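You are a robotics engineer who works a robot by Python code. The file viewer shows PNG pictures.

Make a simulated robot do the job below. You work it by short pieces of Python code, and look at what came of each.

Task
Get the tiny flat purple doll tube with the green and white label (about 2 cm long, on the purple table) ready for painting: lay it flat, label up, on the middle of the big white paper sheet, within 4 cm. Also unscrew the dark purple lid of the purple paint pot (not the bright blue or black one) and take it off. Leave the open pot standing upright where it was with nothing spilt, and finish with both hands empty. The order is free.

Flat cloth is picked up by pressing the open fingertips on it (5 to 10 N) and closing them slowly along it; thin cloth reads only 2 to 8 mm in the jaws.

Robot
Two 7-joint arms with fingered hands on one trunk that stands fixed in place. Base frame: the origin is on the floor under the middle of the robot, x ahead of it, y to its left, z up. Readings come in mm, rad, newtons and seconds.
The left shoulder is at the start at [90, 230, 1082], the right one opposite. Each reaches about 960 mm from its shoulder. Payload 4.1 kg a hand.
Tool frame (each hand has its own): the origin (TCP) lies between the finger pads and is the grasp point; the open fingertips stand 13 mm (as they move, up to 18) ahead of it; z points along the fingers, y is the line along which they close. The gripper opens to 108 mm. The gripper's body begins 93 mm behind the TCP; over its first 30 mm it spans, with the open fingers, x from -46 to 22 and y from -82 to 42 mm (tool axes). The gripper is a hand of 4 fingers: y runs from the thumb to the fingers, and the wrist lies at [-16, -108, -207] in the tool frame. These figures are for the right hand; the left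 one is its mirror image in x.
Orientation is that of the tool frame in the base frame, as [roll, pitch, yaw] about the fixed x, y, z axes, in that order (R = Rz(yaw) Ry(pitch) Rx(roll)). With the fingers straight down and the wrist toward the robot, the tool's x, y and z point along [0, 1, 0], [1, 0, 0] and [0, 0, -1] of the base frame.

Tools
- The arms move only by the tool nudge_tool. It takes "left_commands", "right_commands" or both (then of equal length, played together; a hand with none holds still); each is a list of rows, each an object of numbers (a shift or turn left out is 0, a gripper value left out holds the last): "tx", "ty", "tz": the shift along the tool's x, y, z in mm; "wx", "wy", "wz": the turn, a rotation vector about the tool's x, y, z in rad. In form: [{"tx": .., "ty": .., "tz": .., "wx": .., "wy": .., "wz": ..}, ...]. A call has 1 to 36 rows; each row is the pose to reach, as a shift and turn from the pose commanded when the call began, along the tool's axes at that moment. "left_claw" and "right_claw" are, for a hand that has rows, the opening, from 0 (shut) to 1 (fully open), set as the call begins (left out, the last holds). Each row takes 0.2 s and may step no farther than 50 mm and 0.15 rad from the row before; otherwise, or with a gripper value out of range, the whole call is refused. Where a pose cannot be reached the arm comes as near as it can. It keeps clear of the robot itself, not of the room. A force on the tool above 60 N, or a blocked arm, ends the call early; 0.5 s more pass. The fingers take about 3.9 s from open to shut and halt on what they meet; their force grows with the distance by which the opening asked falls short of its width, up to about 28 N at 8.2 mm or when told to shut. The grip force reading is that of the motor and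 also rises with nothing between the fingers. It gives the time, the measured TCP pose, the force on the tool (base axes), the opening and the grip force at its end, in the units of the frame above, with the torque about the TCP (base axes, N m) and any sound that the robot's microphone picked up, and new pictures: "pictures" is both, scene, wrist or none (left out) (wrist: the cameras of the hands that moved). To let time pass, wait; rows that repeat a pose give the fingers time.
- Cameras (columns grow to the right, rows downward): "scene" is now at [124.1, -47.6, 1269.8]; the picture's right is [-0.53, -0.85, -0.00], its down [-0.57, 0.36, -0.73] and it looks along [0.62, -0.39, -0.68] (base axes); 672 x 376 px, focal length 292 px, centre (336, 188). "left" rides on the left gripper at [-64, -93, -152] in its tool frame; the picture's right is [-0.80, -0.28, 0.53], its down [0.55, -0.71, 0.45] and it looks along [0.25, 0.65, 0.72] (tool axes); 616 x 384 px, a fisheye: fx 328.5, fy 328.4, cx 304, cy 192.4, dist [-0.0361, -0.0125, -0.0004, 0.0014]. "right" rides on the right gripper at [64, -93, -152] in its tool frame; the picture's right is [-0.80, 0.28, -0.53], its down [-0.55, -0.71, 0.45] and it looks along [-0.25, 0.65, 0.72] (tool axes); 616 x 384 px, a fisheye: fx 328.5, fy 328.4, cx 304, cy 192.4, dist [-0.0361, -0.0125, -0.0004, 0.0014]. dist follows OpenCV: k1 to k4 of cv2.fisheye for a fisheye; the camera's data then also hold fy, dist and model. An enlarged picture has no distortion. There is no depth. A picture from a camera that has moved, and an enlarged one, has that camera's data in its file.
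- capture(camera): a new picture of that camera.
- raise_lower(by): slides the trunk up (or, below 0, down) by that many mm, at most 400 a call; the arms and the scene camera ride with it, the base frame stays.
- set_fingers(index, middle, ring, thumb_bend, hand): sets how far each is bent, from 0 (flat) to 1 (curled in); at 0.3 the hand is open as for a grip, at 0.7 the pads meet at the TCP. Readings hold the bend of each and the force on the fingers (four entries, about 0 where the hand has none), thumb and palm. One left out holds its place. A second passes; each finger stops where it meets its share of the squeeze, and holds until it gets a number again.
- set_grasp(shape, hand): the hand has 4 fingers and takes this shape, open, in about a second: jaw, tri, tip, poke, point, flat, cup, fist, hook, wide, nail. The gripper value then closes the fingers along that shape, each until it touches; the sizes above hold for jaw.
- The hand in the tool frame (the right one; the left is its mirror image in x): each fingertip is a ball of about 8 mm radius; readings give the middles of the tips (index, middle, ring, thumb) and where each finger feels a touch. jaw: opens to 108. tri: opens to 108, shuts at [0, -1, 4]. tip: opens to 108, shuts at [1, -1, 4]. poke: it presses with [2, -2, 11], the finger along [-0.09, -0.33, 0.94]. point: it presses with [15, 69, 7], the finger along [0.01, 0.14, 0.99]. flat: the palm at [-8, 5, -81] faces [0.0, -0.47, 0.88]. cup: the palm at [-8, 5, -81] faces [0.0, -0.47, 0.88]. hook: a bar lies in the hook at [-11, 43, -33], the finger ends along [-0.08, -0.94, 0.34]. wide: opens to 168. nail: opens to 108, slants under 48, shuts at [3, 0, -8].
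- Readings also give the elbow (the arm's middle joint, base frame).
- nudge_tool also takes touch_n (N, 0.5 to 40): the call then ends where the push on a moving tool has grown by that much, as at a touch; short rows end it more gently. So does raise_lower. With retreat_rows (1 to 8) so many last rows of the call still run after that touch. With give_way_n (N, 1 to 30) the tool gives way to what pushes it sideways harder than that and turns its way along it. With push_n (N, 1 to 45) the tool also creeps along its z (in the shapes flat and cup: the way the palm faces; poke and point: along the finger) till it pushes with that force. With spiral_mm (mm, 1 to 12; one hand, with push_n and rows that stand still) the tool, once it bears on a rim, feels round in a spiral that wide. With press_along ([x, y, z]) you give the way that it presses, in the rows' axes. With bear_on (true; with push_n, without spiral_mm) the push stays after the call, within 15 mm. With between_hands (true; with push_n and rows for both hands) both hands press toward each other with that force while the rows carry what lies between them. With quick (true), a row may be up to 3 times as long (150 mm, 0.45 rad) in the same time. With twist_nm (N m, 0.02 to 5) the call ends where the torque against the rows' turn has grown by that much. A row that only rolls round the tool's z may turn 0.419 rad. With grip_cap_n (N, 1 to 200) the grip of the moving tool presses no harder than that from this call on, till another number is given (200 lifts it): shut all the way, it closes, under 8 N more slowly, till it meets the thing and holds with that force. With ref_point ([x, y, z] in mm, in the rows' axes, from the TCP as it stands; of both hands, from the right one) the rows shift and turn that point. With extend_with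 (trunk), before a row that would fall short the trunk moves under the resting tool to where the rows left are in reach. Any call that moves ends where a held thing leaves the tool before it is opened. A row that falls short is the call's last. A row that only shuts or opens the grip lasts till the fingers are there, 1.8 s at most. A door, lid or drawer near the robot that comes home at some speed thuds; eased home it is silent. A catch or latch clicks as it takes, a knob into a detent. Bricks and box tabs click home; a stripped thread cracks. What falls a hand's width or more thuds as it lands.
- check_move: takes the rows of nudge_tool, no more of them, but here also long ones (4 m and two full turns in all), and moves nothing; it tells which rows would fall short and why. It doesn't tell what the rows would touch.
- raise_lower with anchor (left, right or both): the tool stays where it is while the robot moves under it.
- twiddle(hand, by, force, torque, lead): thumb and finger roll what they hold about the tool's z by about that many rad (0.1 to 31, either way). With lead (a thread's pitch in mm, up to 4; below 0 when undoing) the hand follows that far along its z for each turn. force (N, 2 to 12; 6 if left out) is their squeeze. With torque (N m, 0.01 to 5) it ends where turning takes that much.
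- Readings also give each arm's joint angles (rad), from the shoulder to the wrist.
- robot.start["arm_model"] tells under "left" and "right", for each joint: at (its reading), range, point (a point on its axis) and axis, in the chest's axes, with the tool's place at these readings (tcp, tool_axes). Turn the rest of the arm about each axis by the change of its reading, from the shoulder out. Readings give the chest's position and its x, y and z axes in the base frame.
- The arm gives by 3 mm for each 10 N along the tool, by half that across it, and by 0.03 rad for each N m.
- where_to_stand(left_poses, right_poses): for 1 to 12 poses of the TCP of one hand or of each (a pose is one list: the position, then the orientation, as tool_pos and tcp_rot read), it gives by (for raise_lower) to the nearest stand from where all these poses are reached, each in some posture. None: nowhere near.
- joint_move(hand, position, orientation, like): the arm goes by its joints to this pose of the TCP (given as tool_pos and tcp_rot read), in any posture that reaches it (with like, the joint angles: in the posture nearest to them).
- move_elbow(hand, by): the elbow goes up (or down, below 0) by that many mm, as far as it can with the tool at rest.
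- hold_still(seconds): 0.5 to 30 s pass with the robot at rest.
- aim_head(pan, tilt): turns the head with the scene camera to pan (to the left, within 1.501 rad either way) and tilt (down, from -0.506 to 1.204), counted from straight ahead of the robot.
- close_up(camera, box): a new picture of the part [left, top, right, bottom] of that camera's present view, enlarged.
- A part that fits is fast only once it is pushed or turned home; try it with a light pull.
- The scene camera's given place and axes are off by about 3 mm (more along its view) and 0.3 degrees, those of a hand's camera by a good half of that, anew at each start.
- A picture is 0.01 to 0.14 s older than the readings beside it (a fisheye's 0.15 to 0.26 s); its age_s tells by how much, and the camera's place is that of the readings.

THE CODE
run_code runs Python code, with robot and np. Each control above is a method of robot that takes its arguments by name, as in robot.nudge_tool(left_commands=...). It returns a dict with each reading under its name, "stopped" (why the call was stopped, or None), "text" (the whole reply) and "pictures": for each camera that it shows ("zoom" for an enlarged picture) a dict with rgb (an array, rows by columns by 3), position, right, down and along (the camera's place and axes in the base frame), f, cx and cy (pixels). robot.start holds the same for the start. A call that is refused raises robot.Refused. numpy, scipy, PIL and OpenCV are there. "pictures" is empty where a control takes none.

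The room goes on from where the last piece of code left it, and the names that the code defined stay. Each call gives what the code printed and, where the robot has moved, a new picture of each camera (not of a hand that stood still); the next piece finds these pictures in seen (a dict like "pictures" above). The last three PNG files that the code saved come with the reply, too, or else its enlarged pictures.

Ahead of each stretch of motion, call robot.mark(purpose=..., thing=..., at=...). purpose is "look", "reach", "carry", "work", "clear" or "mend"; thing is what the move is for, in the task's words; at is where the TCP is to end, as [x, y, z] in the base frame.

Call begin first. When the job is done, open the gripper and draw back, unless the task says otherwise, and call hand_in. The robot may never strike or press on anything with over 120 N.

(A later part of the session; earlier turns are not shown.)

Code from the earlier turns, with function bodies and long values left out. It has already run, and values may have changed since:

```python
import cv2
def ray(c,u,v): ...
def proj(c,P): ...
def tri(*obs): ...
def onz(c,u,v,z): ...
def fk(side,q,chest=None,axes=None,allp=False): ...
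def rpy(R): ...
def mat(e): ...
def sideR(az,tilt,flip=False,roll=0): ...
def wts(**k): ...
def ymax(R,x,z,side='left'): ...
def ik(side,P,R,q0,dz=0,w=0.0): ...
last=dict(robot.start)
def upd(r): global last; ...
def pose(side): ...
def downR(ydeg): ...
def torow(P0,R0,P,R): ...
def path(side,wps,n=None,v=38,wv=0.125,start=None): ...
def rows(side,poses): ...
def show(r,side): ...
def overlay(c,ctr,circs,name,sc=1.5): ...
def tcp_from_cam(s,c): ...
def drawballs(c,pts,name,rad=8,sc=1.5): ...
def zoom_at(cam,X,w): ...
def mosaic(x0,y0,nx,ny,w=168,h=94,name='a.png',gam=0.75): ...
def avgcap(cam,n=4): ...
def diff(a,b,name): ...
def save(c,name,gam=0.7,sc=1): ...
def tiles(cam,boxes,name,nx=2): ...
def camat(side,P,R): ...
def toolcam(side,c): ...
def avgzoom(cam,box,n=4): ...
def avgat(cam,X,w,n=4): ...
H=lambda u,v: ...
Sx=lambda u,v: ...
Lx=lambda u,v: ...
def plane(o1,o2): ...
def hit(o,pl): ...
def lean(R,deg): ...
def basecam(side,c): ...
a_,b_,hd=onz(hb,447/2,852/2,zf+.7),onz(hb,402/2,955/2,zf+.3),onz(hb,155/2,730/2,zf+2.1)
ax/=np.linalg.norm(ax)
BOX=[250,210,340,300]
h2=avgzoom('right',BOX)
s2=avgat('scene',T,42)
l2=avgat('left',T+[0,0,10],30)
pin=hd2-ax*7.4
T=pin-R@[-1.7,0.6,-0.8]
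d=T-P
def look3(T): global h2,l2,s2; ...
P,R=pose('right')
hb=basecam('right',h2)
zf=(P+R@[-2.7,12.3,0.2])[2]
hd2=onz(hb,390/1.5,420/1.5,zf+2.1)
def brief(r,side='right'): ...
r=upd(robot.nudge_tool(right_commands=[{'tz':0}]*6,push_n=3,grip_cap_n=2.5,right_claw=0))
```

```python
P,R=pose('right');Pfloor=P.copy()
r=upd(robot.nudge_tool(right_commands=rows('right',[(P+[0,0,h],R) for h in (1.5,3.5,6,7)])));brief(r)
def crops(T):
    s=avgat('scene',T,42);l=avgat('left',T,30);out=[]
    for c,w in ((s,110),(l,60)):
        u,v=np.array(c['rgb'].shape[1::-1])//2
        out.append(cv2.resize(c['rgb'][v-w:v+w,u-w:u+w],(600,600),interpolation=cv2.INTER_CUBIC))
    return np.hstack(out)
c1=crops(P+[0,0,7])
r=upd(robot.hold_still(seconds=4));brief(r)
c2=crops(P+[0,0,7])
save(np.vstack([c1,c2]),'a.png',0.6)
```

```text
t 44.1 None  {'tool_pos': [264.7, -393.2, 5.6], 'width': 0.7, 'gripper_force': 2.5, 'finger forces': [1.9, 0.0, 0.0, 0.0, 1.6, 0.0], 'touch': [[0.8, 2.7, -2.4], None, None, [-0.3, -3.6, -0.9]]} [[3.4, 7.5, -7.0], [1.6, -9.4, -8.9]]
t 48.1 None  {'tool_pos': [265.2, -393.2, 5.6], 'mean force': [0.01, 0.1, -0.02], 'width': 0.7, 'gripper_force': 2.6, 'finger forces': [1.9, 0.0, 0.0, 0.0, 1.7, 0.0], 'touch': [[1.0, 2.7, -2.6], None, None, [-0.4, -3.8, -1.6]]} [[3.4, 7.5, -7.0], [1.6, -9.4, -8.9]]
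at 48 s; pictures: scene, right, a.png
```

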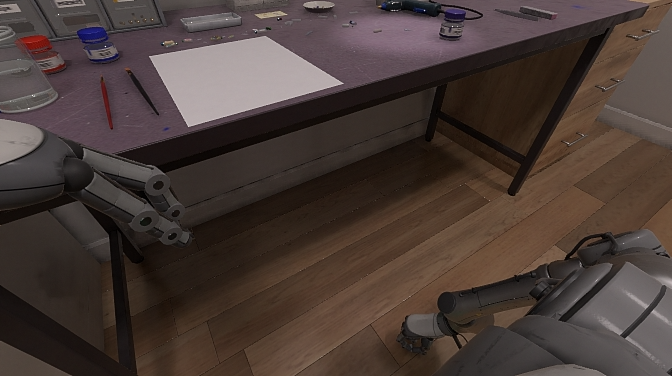

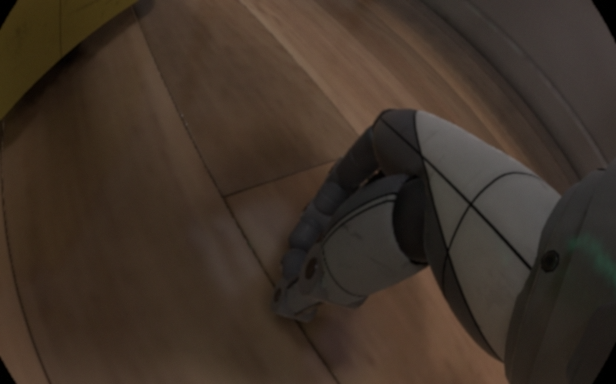

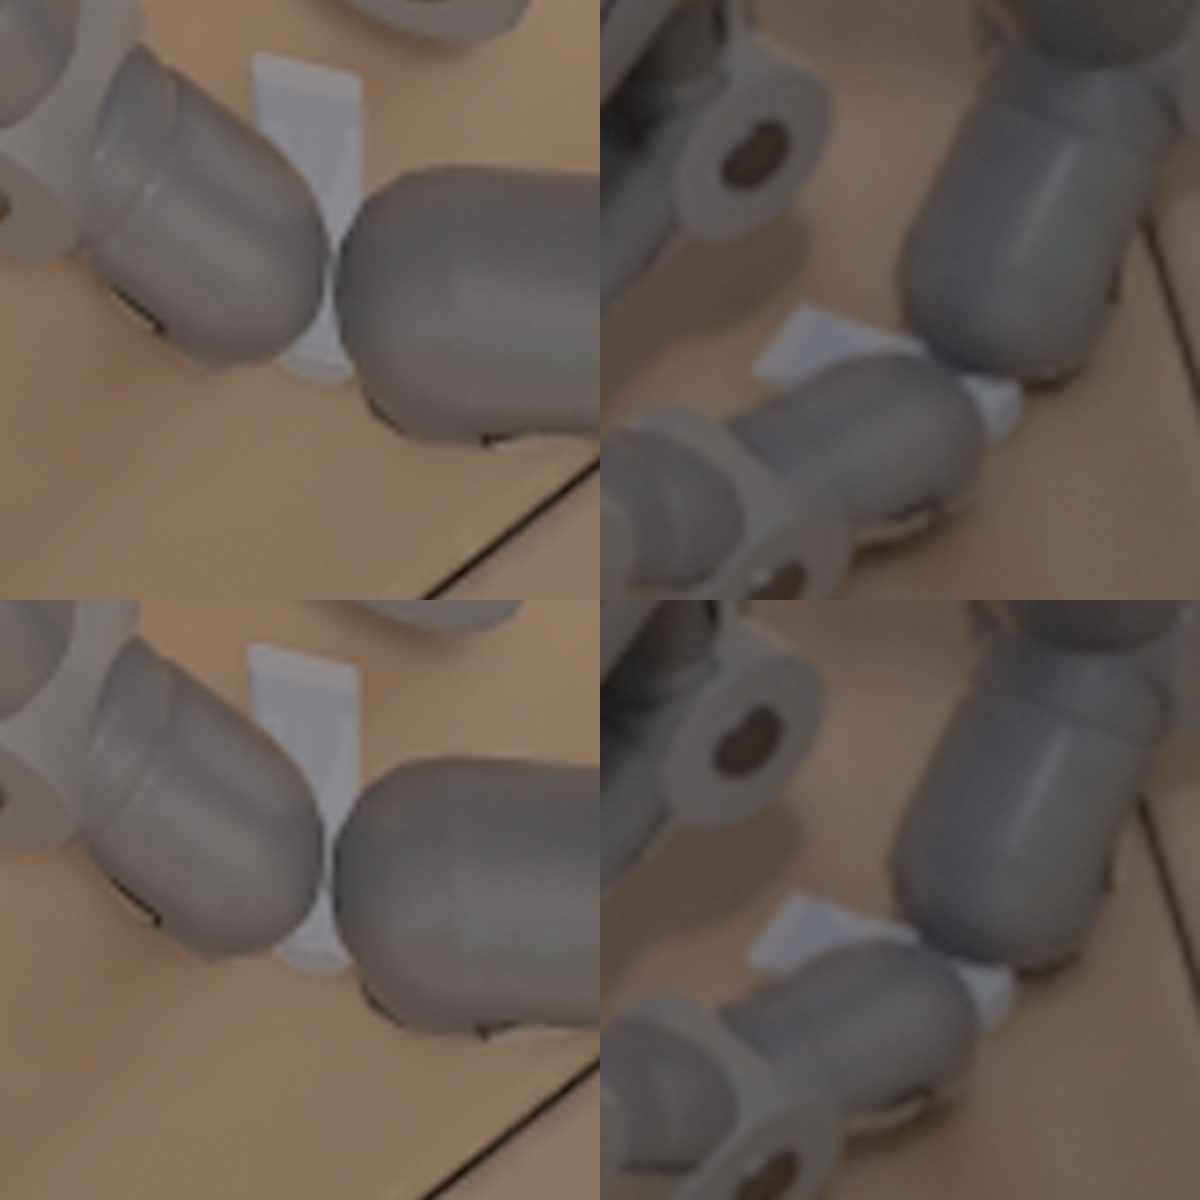

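```python
robot.mark(purpose='mend',thing='tiny flat purple doll tube',at=[600,-165,752])
def held(r): return r['stopped'] is None and r['right_finger forces'][0]>0.6 and r['right_finger forces'][4]>0.6
P,R=pose('right')
pp=path('right',[([275,-430,200],R)],v=16)
rw=rows('right',pp);print(len(rw))
c=robot.check_move(right_commands=rw)['text'];print(c)
if 'every row' in c:
    r=upd(robot.nudge_tool(right_commands=rw));brief(r)
    c1=crops(pose('right')[0])
    if held(r):
        r=upd(robot.raise_lower(by=300));brief(r);print(r['chest position'],r['right_joint angles'],r['left_tool_pos'])
    c2=crops(pose('right')[0])
    save(np.vstack([c1,c2]),'a.png',0.6)
```

```text
16
every row is in reach
right fingertips at the last pose, as now bent (base frame): [[279.0, -424.0, 208.0], [282.0, -447.0, 254.0], [291.0, -464.0, 259.0], [267.0, -435.0, 210.0]]
t 51.7 None  {'tool_pos': [273.2, -429.2, 199.3], 'width': 0.7, 'gripper_force': 2.6, 'finger forces': [1.9, 0.1, 0.0, 0.0, 1.7, 0.0], 'touch': [[1.5, 3.2, -2.0], None, None, [0.2, -2.9, -1.1]]} [[3.4, 7.5, -7.0], [1.6, -9.4, -8.9]]
t 56.0 None  {'tool_pos': [274.4, -429.5, 499.1], 'width': 0.7, 'gripper_force': 1.9, 'finger forces': [2.0, 0.1, 0.0, 0.0, 1.7, 0.0], 'touch': [[0.9, 2.6, -3.7], None, None, [-0.1, -3.6, -0.7]]} [[3.4, 7.5, -7.0], [1.6, -9.4, -8.9]]
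[2.3, -1.7, 1014.3] [0.215, 1.639, -1.283, 2.115, 2.321, 0.016, -1.136] [297.3, 41.6, 1040.3]
at 56 s; pictures: scene, right, left, a.png
```

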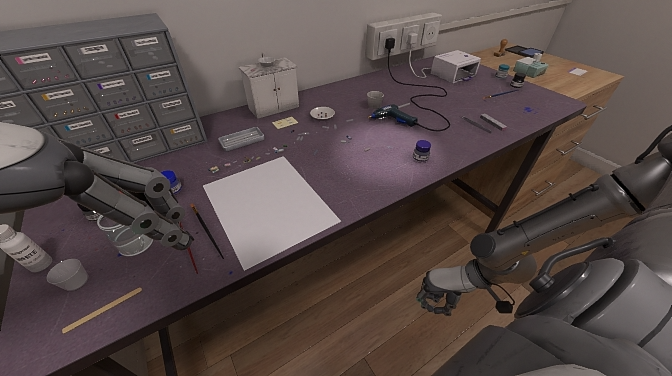

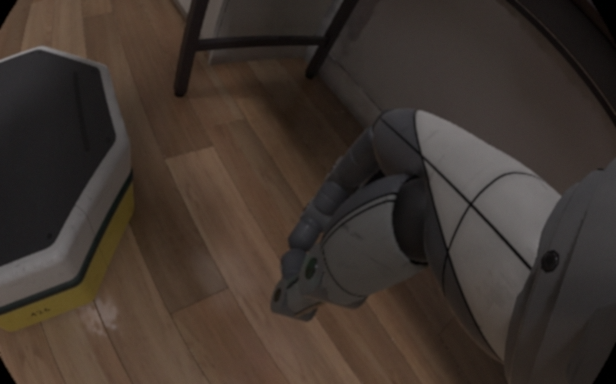

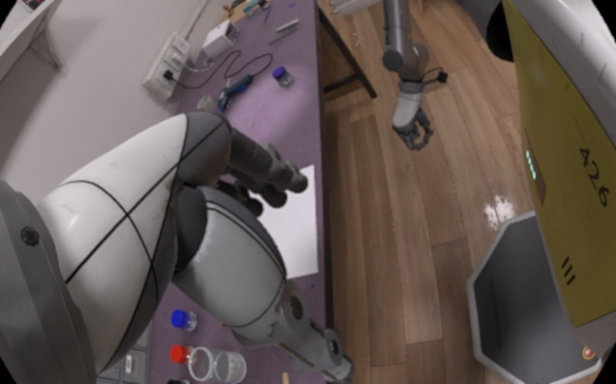

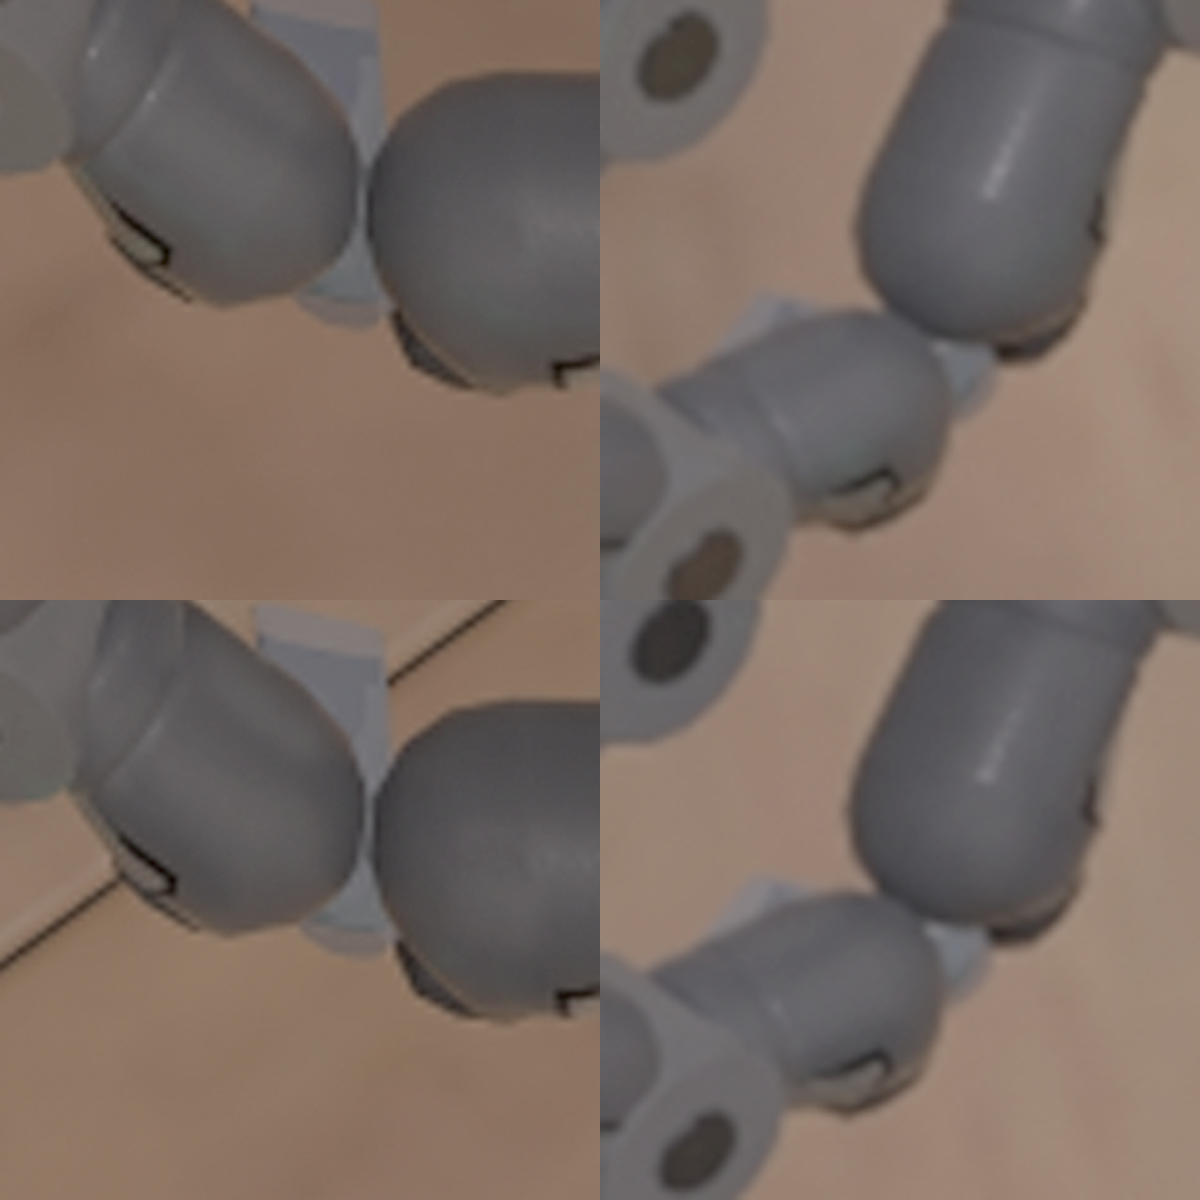

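```python
P,R=pose('right')
s3=avgat('scene',P,42);l3=avgat('left',P,30)
tips=np.array(last['right_fingertips'])[[0,3]]@R.T+P
drawballs(s3,tips,'a.png',rad=7.7,sc=2);drawballs(l3,tips,'b.png',rad=7.7,sc=2)
s4=avgat('scene',P+R@[20,-60,-110],200,2);l4=avgat('left',P+R@[20,-60,-110],130,2)
im=np.zeros((616,672+616,3),np.uint8);im[:376,:672]=s4['rgb'];im[:,672:]=l4['rgb'];save(im,'c.png',0.6)
print(R.T@(s3['position']-P),R.T@(l3['position']-P))
```

```text
[ 520.15  108.66 -649.76] [ 584.99  266.75 -598.83]
at 56 s; pictures: a.png, b.png, c.png
```

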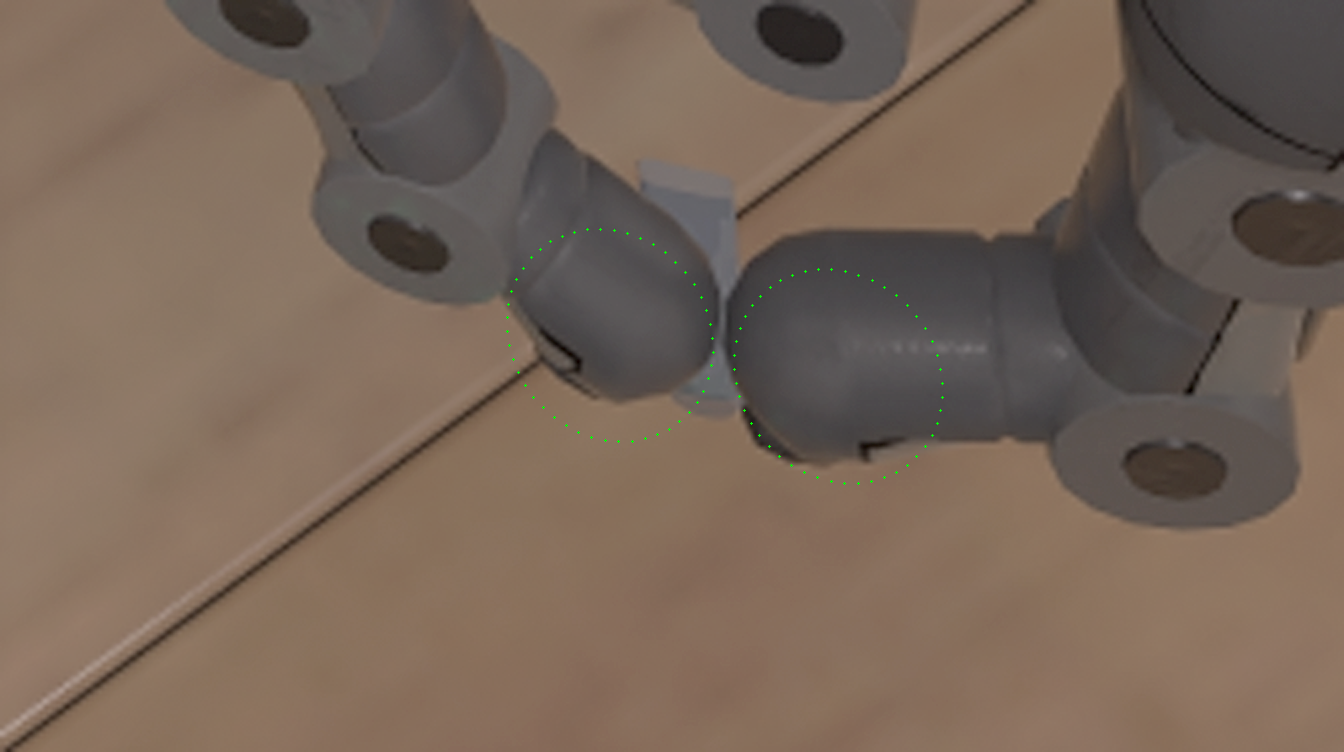

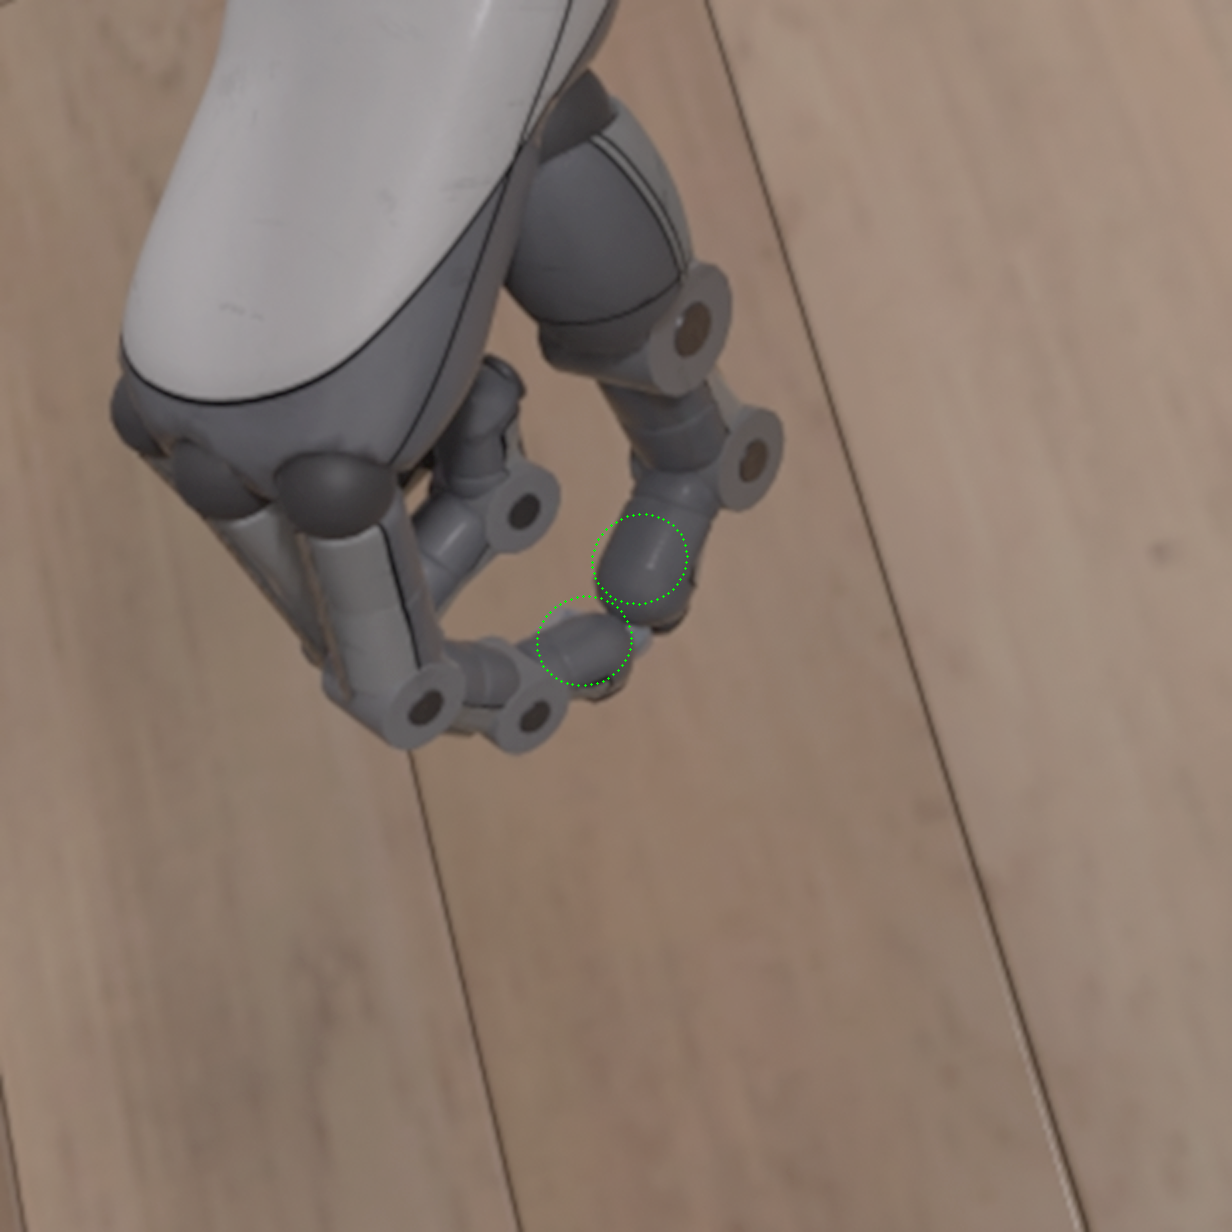

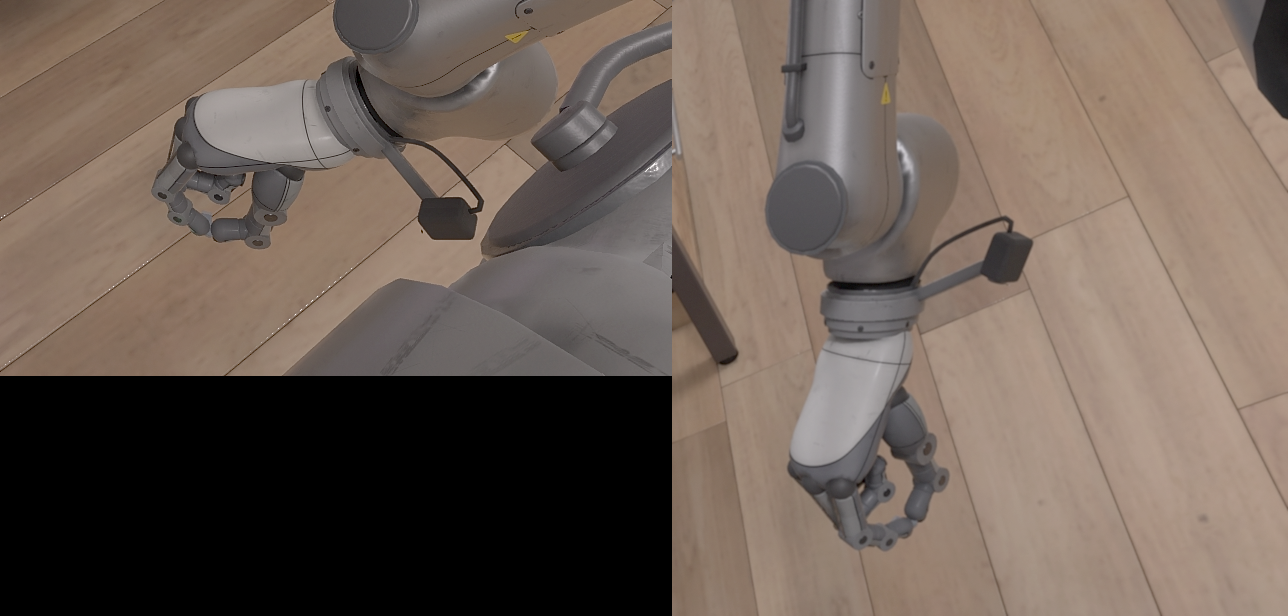

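```python
def shifted(c,X,uv):
    d=dict(c);e=np.mean([np.array(b)-proj(c,a) for a,b in zip(X,uv)],0);d['cx']=c['cx']+e[0];d['cy']=c['cy']+e[1];return d
s3c=shifted(s3,tips,np.array([(618,297),(838,345)])/2);l3c=shifted(l3,tips,np.array([(592,652),(644,572)])/2)
for nm,a_,b_ in [('ball i',(618,297),(592,652)),('ball t',(838,345),(644,572)),('iDIP',(408,243),(535,717)),('iPIP',(265,15),(426,708)),('tIP',(1175,468),(754,460)),('tMCP',(1297,226),(692,329)),('mDIP',(800,35),(524,512)),('crimp t',(732,178),(567,606)),('head',(708,417),(649,643))]:
    Xx,e=tri((s3c,a_[0]/2,a_[1]/2),(l3c,b_[0]/2,b_[1]/2));print(nm,R.T@(Xx-P),e)
for yd in (45,60,75,90):
    Rp=lean(downR(yd),-80)
    w=[([330,-480,700],lean(downR(50),0)),([380,-440,830],lean(downR(yd),-20)),([520,-250,850],lean(downR(yd),-55)),([595,-168,800],Rp),([595,-168,760],Rp)]
    print(yd,'cam',w[-1][0]+Rp@[64,-93,-152],'wrist',w[-1][0]+Rp@[-16,-108,-207])
    print(robot.check_move(right_commands=rows('right',w))['text'].split('\n')[0])
```

```text
ball i [ 2.63  7.02 -6.27] [0.2 0.2]
ball t [ 2.07 -8.97 -9.21] [0.23 0.23]
iDIP [  7.39  23.71 -10.37] [0.1 0.1]
iPIP [  9.4   39.39 -33.04] [0.09 0.09]
tIP [  5.82 -33.82 -12.39] [0.11 0.11]
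tMCP [ 11.13 -33.24 -49.43] [0.12 0.12]
mDIP [ -5.    0.2 -33.5] [0.03 0.03]
crimp t [-16.75  -1.88   0.23] [0.77 0.77]
head [ 4.96 -1.6   0.54] [0.13 0.13]
45 cam [ 415.53 -120.06  723.37] wrist [ 376.45 -102.18  811.7 ]
right hand would fall short: row 3, 4, 5 (row 3: joint 2, 4 at its end (1 is at the shoulder); short by 131.0 mm and 0.332 rad; another posture of the arm reaches the last pose; with extend_with the robot looks for a place from which the rows are in reach)
60 cam [ 409.24 -168.14  723.37] wrist [ 366.86 -160.99  811.7 ]
right hand would fall short: row 4, 5 (row 4: joint 1, 2 at its end (1 is at the shoulder); short by 93.0 mm and 0.332 rad; another posture of the arm reaches the last pose; with extend_with the robot looks for a place from which the rows are in reach)
75 cam [ 415.6  -216.21  723.37] wrist [ 372.82 -220.28  811.7 ]
right hand would fall short: row 3, 4, 5 (row 3: joint 4 at its end (1 is at the shoulder); short by 77.0 mm and 0.192 rad; another posture of the arm reaches the last pose; with extend_with the robot looks for a place from which the rows are in reach)
90 cam [ 434.2  -261.    723.37] wrist [ 393.92 -276.    811.7 ]
every row is in reach
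at 56 s; pictures: scene
```

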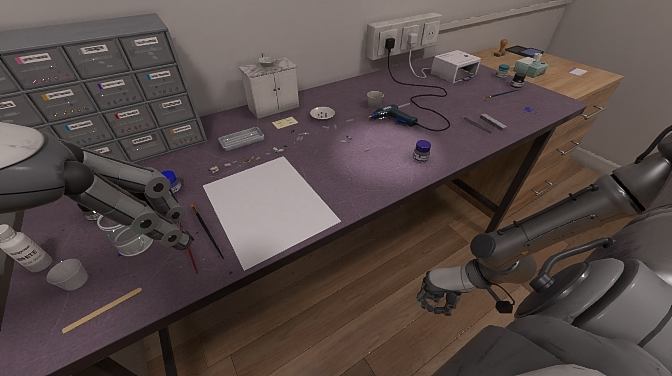

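```python
for ph in (20,0,-20):
  for yd in (-60,-75,-90):
    Rk=lean(downR(ph),-30);Rp=lean(downR(yd),80)
    w=[([560,-100,880],lean(downR(ph),-10)),([600,-164,745],Rk),([600,-164,790],Rk),([595,-164,800],lean(downR((ph+yd)/2),25)),([592,-164,790],Rp),([592,-164,755],Rp)]
    print(ph,yd,'cam',w[-1][0]+Rp@[-64,-93,-152],'wrist',w[-1][0]+Rp@[16,-108,-207],robot.check_move(left_commands=rows('left',w))['text'].split('\n')[0])
for ps_ in (0,15,30):
    Rl=lean(downR(ps_),10)
    w=[([340,-500,680],lean(downR(40),10)),([400,-480,800],lean(downR(36),10)),([530,-300,815],lean(downR(25),10)),([600,-164,790],Rl),([600,-164,745],Rl)]
    print(ps_,robot.check_move(right_commands=rows('right',w))['text'].split('\n')[0])
```

```text
20 -60 cam [ 406.24 -163.86  718.37] wrist [ 363.86 -171.01  806.7 ] every row is in reach
20 -75 cam [ 412.6  -115.79  718.37] wrist [ 369.82 -111.72  806.7 ] left hand would fall short: row 6 (row 6: the arm would meet the robot's body; short by 17.0 mm and 0.0 rad; another posture of the arm reaches the last pose; with extend_with the robot looks for a place from which the rows are in reach)
20 -90 cam [431.2  -71.   718.37] wrist [390.92 -56.   806.7 ] left hand would fall short: row 5, 6 (row 5: the arm would meet the robot's body; short by 2.0 mm and 0.244 rad; another posture of the arm reaches the last pose; with extend_with the robot looks for a place from which the rows are in reach)
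0 -60 cam [ 406.24 -163.86  718.37] wrist [ 363.86 -171.01  806.7 ] every row is in reach
0 -75 cam [ 412.6  -115.79  718.37] wrist [ 369.82 -111.72  806.7 ] left hand would fall short: row 6 (row 6: the arm would meet the robot's body; short by 18.0 mm and 0.0 rad; another posture of the arm reaches the last pose; with extend_with the robot looks for a place from which the rows are in reach)
0 -90 cam [431.2  -71.   718.37] wrist [390.92 -56.   806.7 ] left hand would fall short: row 5, 6 (row 5: the arm would meet the robot's body; short by 2.0 mm and 0.244 rad; another posture of the arm reaches the last pose; with extend_with the robot looks for a place from which the rows are in reach)
-20 -60 cam [ 406.24 -163.86  718.37] wrist [ 363.86 -171.01  806.7 ] every row is in reach
-20 -75 cam [ 412.6  -115.79  718.37] wrist [ 369.82 -111.72  806.7 ] left hand would fall short: row 6 (row 6: the arm would meet the robot's body; short by 15.0 mm and 0.0 rad; another posture of the arm reaches the last pose; with extend_with the robot looks for a place from which the rows are in reach)
-20 -90 cam [431.2  -71.   718.37] wrist [390.92 -56.   806.7 ] left hand would fall short: row 5, 6 (row 5: the arm would meet the robot's body; short by 2.0 mm and 0.244 rad; another posture of the arm reaches the last pose; with extend_with the robot looks for a place from which the rows are in reach)
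0 every row is in reach
15 every row is in reach
30 every row is in reach
at 56 s; pictures: scene
```

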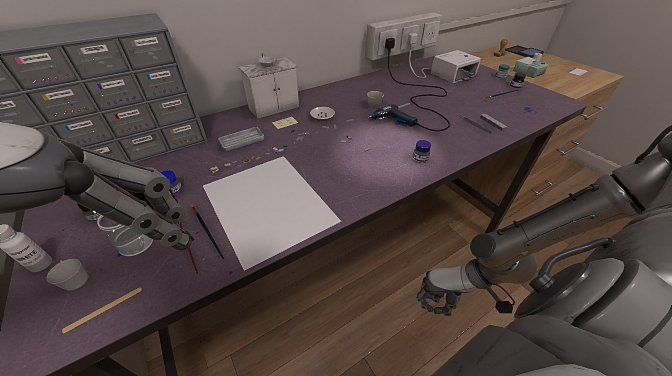

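```python
Rl=lean(downR(0),10)
pp=path('right',[([325,-480,660],lean(downR(38),10)),([355,-480,785],lean(downR(34),10)),([440,-420,800],lean(downR(26),10))],v=17)
rw=rows('right',pp);print(len(rw))
c=robot.check_move(right_commands=rw)['text'];print(c)
if 'every row' in c:
    r=upd(robot.nudge_tool(right_commands=rw));brief(r);print(r['right_joint angles'],r['right_elbow'])
    if held(r):
        pp=path('right',[([575,-205,782],lean(downR(3),10)),([600,-164,760],Rl)],v=17)
        rw=rows('right',pp);print(len(rw))
        c=robot.check_move(right_commands=rw)['text'];print(c)
        if 'every row' in c:
            r=upd(robot.nudge_tool(right_commands=rw));brief(r);print(r['right_joint angles'],r['right_elbow'])
    s3=avgat('scene',pose('right')[0],42);save(s3,'a.png',0.8,1.5)
```

```text
29
every row is in reach
right fingertips at the last pose, as now bent (base frame): [[445.0, -417.0, 809.0], [443.0, -440.0, 855.0], [449.0, -458.0, 860.0], [431.0, -425.0, 811.0]]
t 62.2 None  {'tool_pos': [441.0, -420.8, 801.2], 'width': 0.6, 'gripper_force': 2.3, 'finger forces': [2.2, 0.1, 0.0, 0.0, 1.5, 0.0], 'touch': [[-1.2, 3.5, -1.1], None, None, [-2.4, -2.9, -0.8]]} [[3.4, 7.5, -7.0], [1.6, -9.4, -8.9]]
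[0.112, 2.129, -0.497, 2.332, 2.054, -0.286, -0.079] [91.0, -570.8, 1206.1]
22
every row is in reach
right fingertips at the last pose, as now bent (base frame): [[606.0, -163.0, 768.0], [595.0, -183.0, 814.0], [592.0, -203.0, 819.0], [590.0, -164.0, 770.0]]
t 67.3 None  {'tool_pos': [599.3, -164.6, 760.4], 'width': 0.4, 'gripper_force': 2.5, 'finger forces': [1.7, 0.0, 0.0, 0.0, 1.4, 0.1], 'touch': [[-0.8, 4.1, -1.8], None, None, [-1.9, -2.8, -2.0]]} [[3.4, 7.5, -7.0], [1.6, -9.4, -8.9]]
[0.747, 0.916, -0.817, 2.253, 0.649, -1.466, 1.318] [323.7, -496.3, 864.1]
at 67 s; pictures: scene, right, a.png
```

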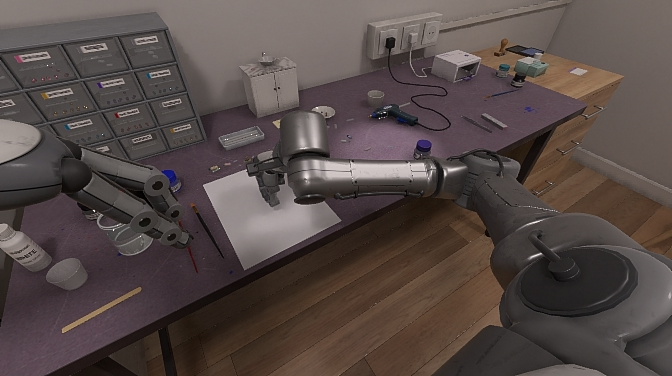

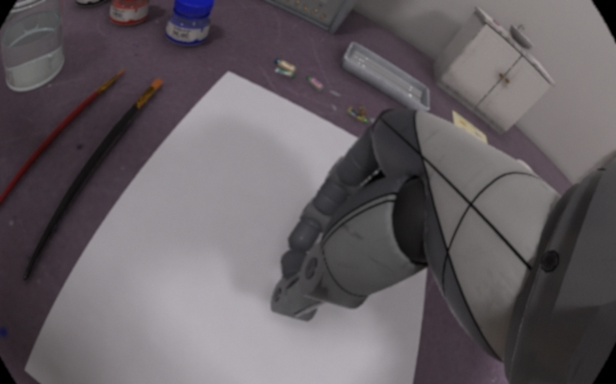

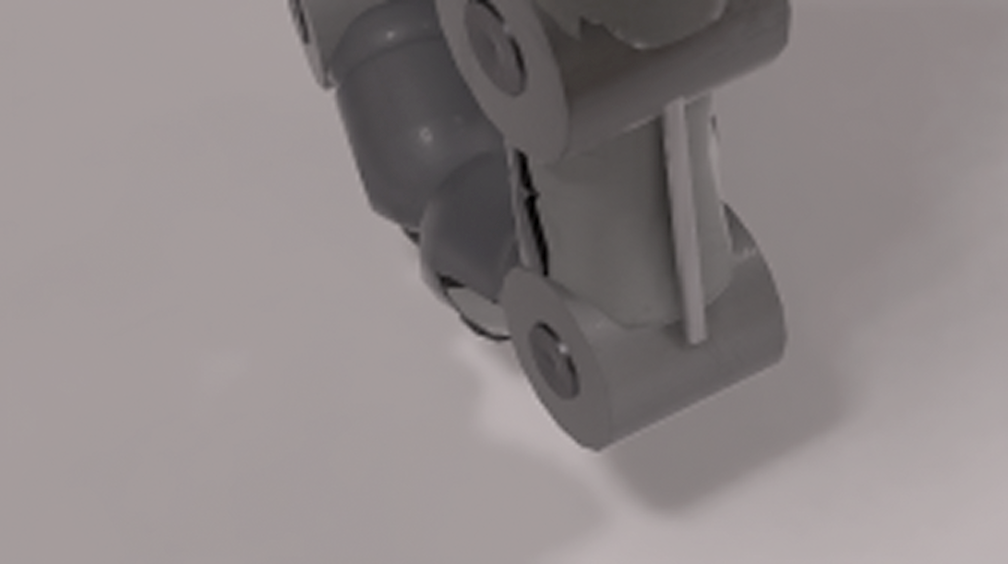

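```python
P,R=pose('right')
hs=np.r_[2,4.5,np.arange(6.5,16,1.)]
r=upd(robot.nudge_tool(right_commands=rows('right',[(P-[0,0,h],R) for h in hs]),touch_n=1.8));brief(r)
if r['stopped']:
    P,R=pose('right');ZP=P[2]
    r=upd(robot.nudge_tool(right_commands=rows('right',[(P+[0,0,h],R) for h in (0.3,0.5,0.5,1,3,8,16,28)]),right_claw=20/108));brief(r)
h2=avgzoom('right',[220,220,320,320]);save(h2,'a.png',0.9,1.5)
s3=avgat('scene',P,42);save(s3,'b.png',0.9,1.5)
```

```text
t 69.7 stopped in row 9 (right hand): the force on the tool changed by as much as was asked; the commanded pose now lies on the row's line, as far along as the tool got  {'tool_pos': [599.4, -165.8, 750.9], 'width': 0.6, 'gripper_force': 2.7, 'finger forces': [3.0, 0.0, 0.1, 0.0, 1.8, 0.1], 'touch': [[-0.5, 3.3, -2.1], None, None, [-1.0, -2.7, -1.3]]} [[3.2, 7.2, -9.1], [1.6, -9.4, -8.9]]
t 72.6 None  {'tool_pos': [598.9, -164.8, 777.4], 'width': 20.4, 'gripper_force': 0.1, 'finger forces': [0.0, 0.1, 0.0, 0.1, 0.0, 0.0]} [[1.5, 17.6, -7.8], [1.1, -18.2, -9.2]]
at 73 s; pictures: scene, right, a.png, b.png
```

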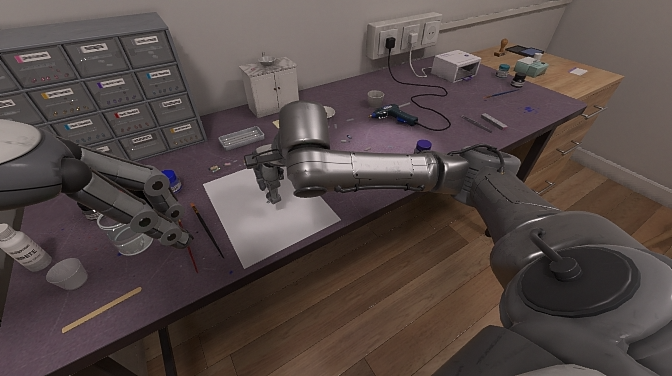

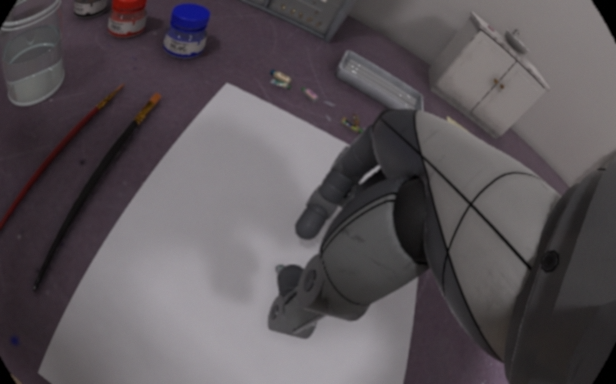

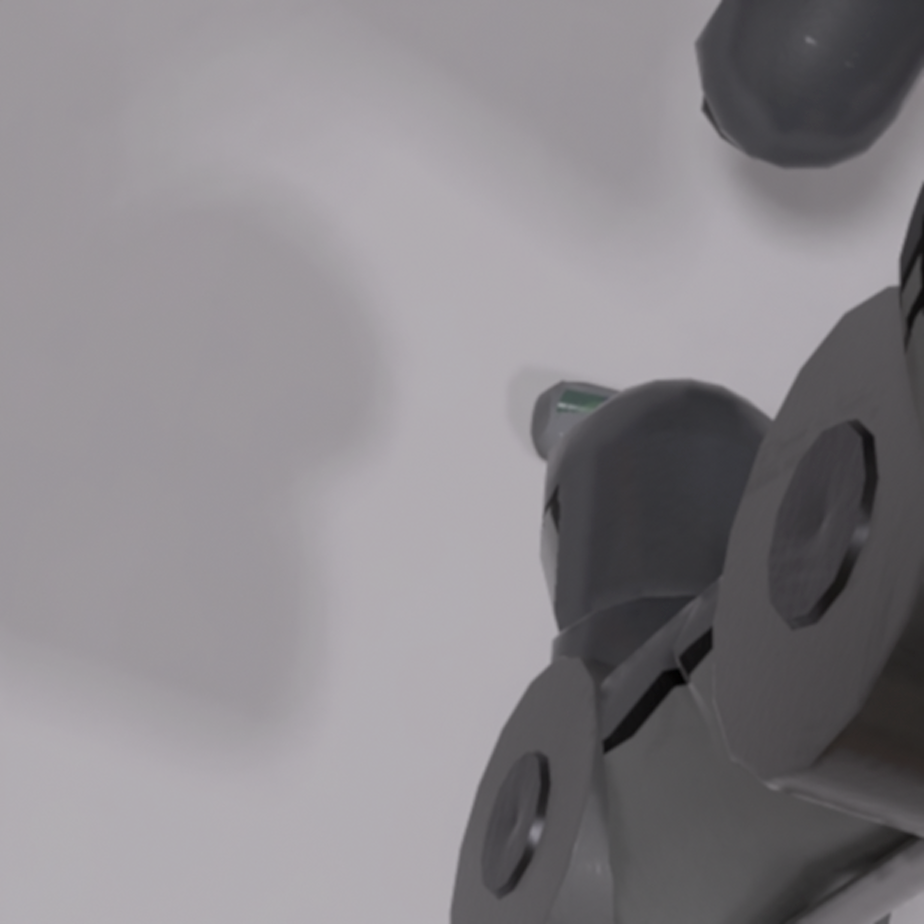

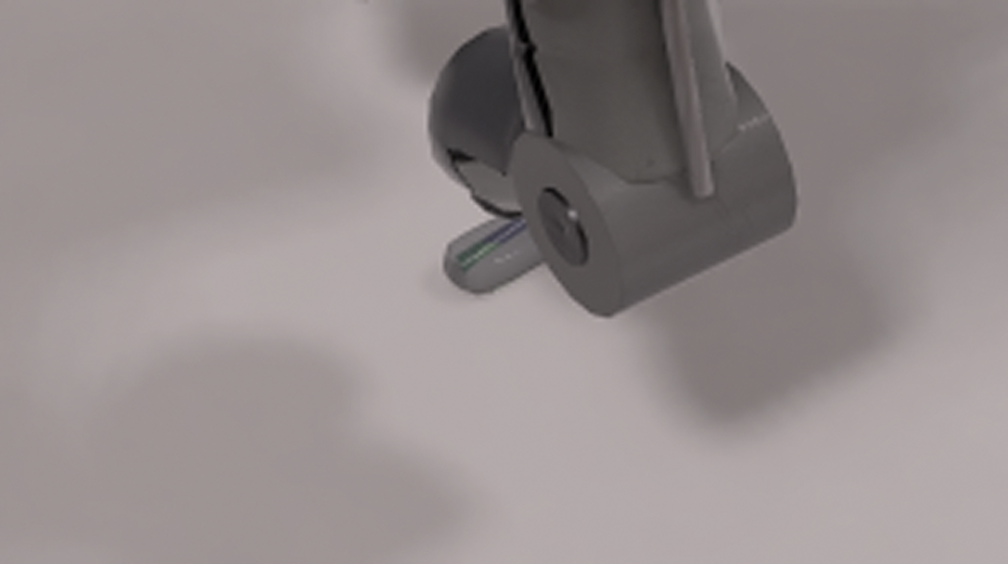

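```python
l3=avgat('left',[599,-170,755],30);save(l3,'a.png',0.9,1.5)
save(robot.capture(camera='left')['pictures']['left'],'b.png',0.9,1.5)
s3=avgat('scene',[599,-170,755],42);save(s3['rgb'][90:260,220:480],'c.png',0.9,4)
```

```text
at 73 s; pictures: a.png, b.png, c.png
```

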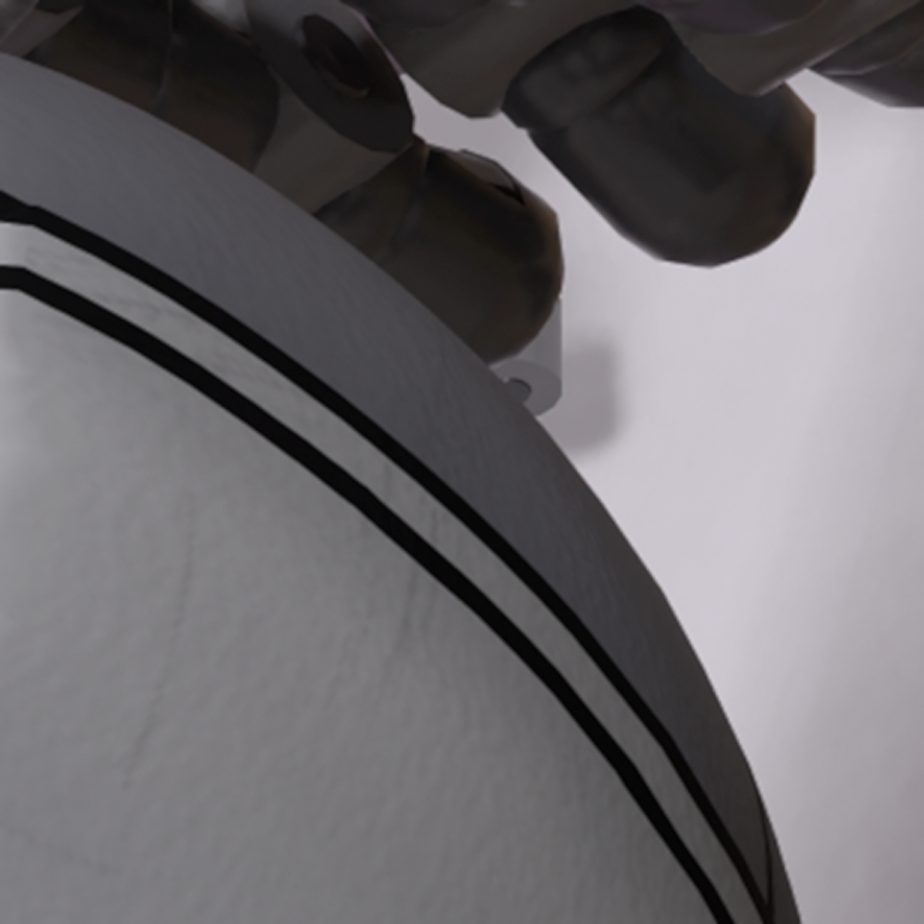

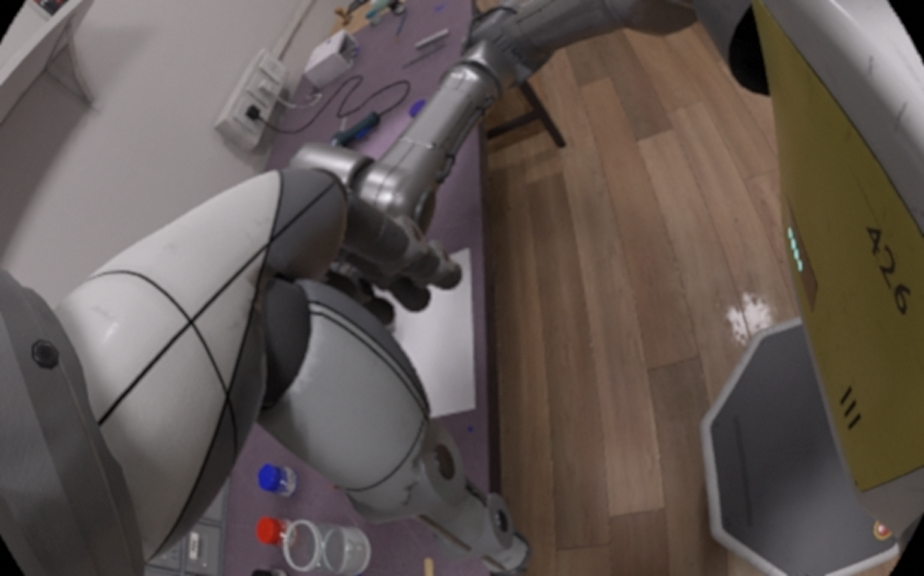

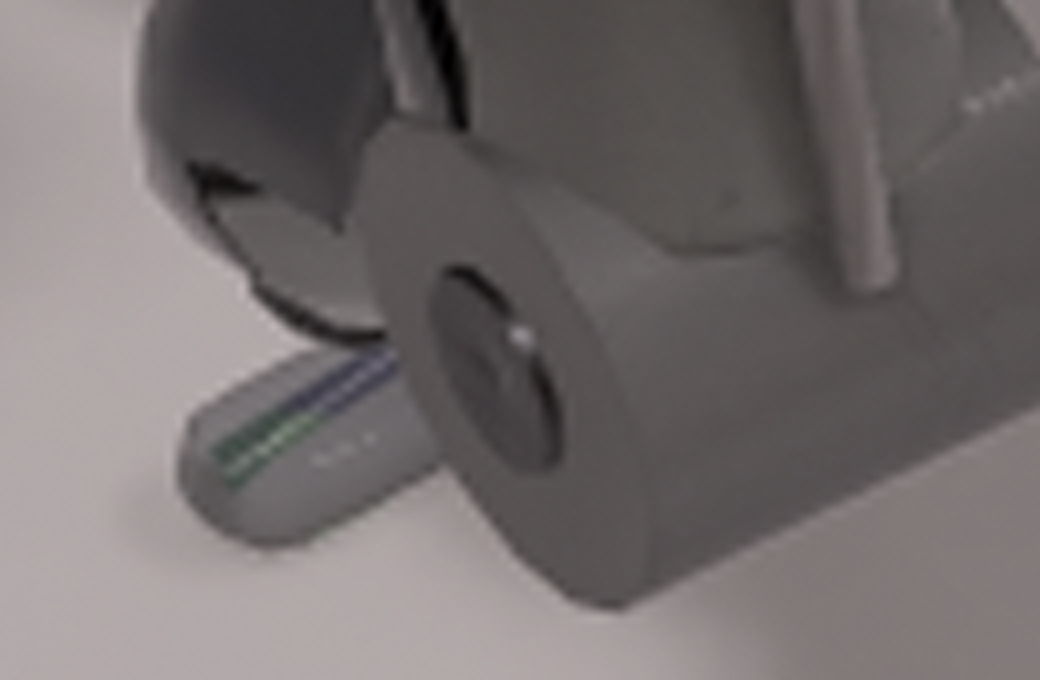

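```python
robot.mark(purpose='clear',thing='tiny flat purple doll tube',at=[599,-215,795])
P,R=pose('right')
pp=path('right',[([599,-215,795],lean(downR(8),10))],v=20)
r=upd(robot.nudge_tool(right_commands=rows('right',pp)));brief(r)
TB=np.array([599,-171,753.])
h2=avgat('right',TB,50);save(h2,'a.png',0.9,1.5)
s3=avgat('scene',TB,42);save(s3['rgb'][100:270,210:470],'b.png',0.9,4)
```

```text
t 74.0 None  {'tool_pos': [598.9, -214.5, 796.8], 'width': 20.4, 'gripper_force': 0.0, 'finger forces': [0.0, 0.0, 0.0, 0.0, 0.0, 0.0]} [[1.5, 17.6, -7.8], [1.1, -18.2, -9.2]]
at 74 s; pictures: scene, right, a.png, b.png
```

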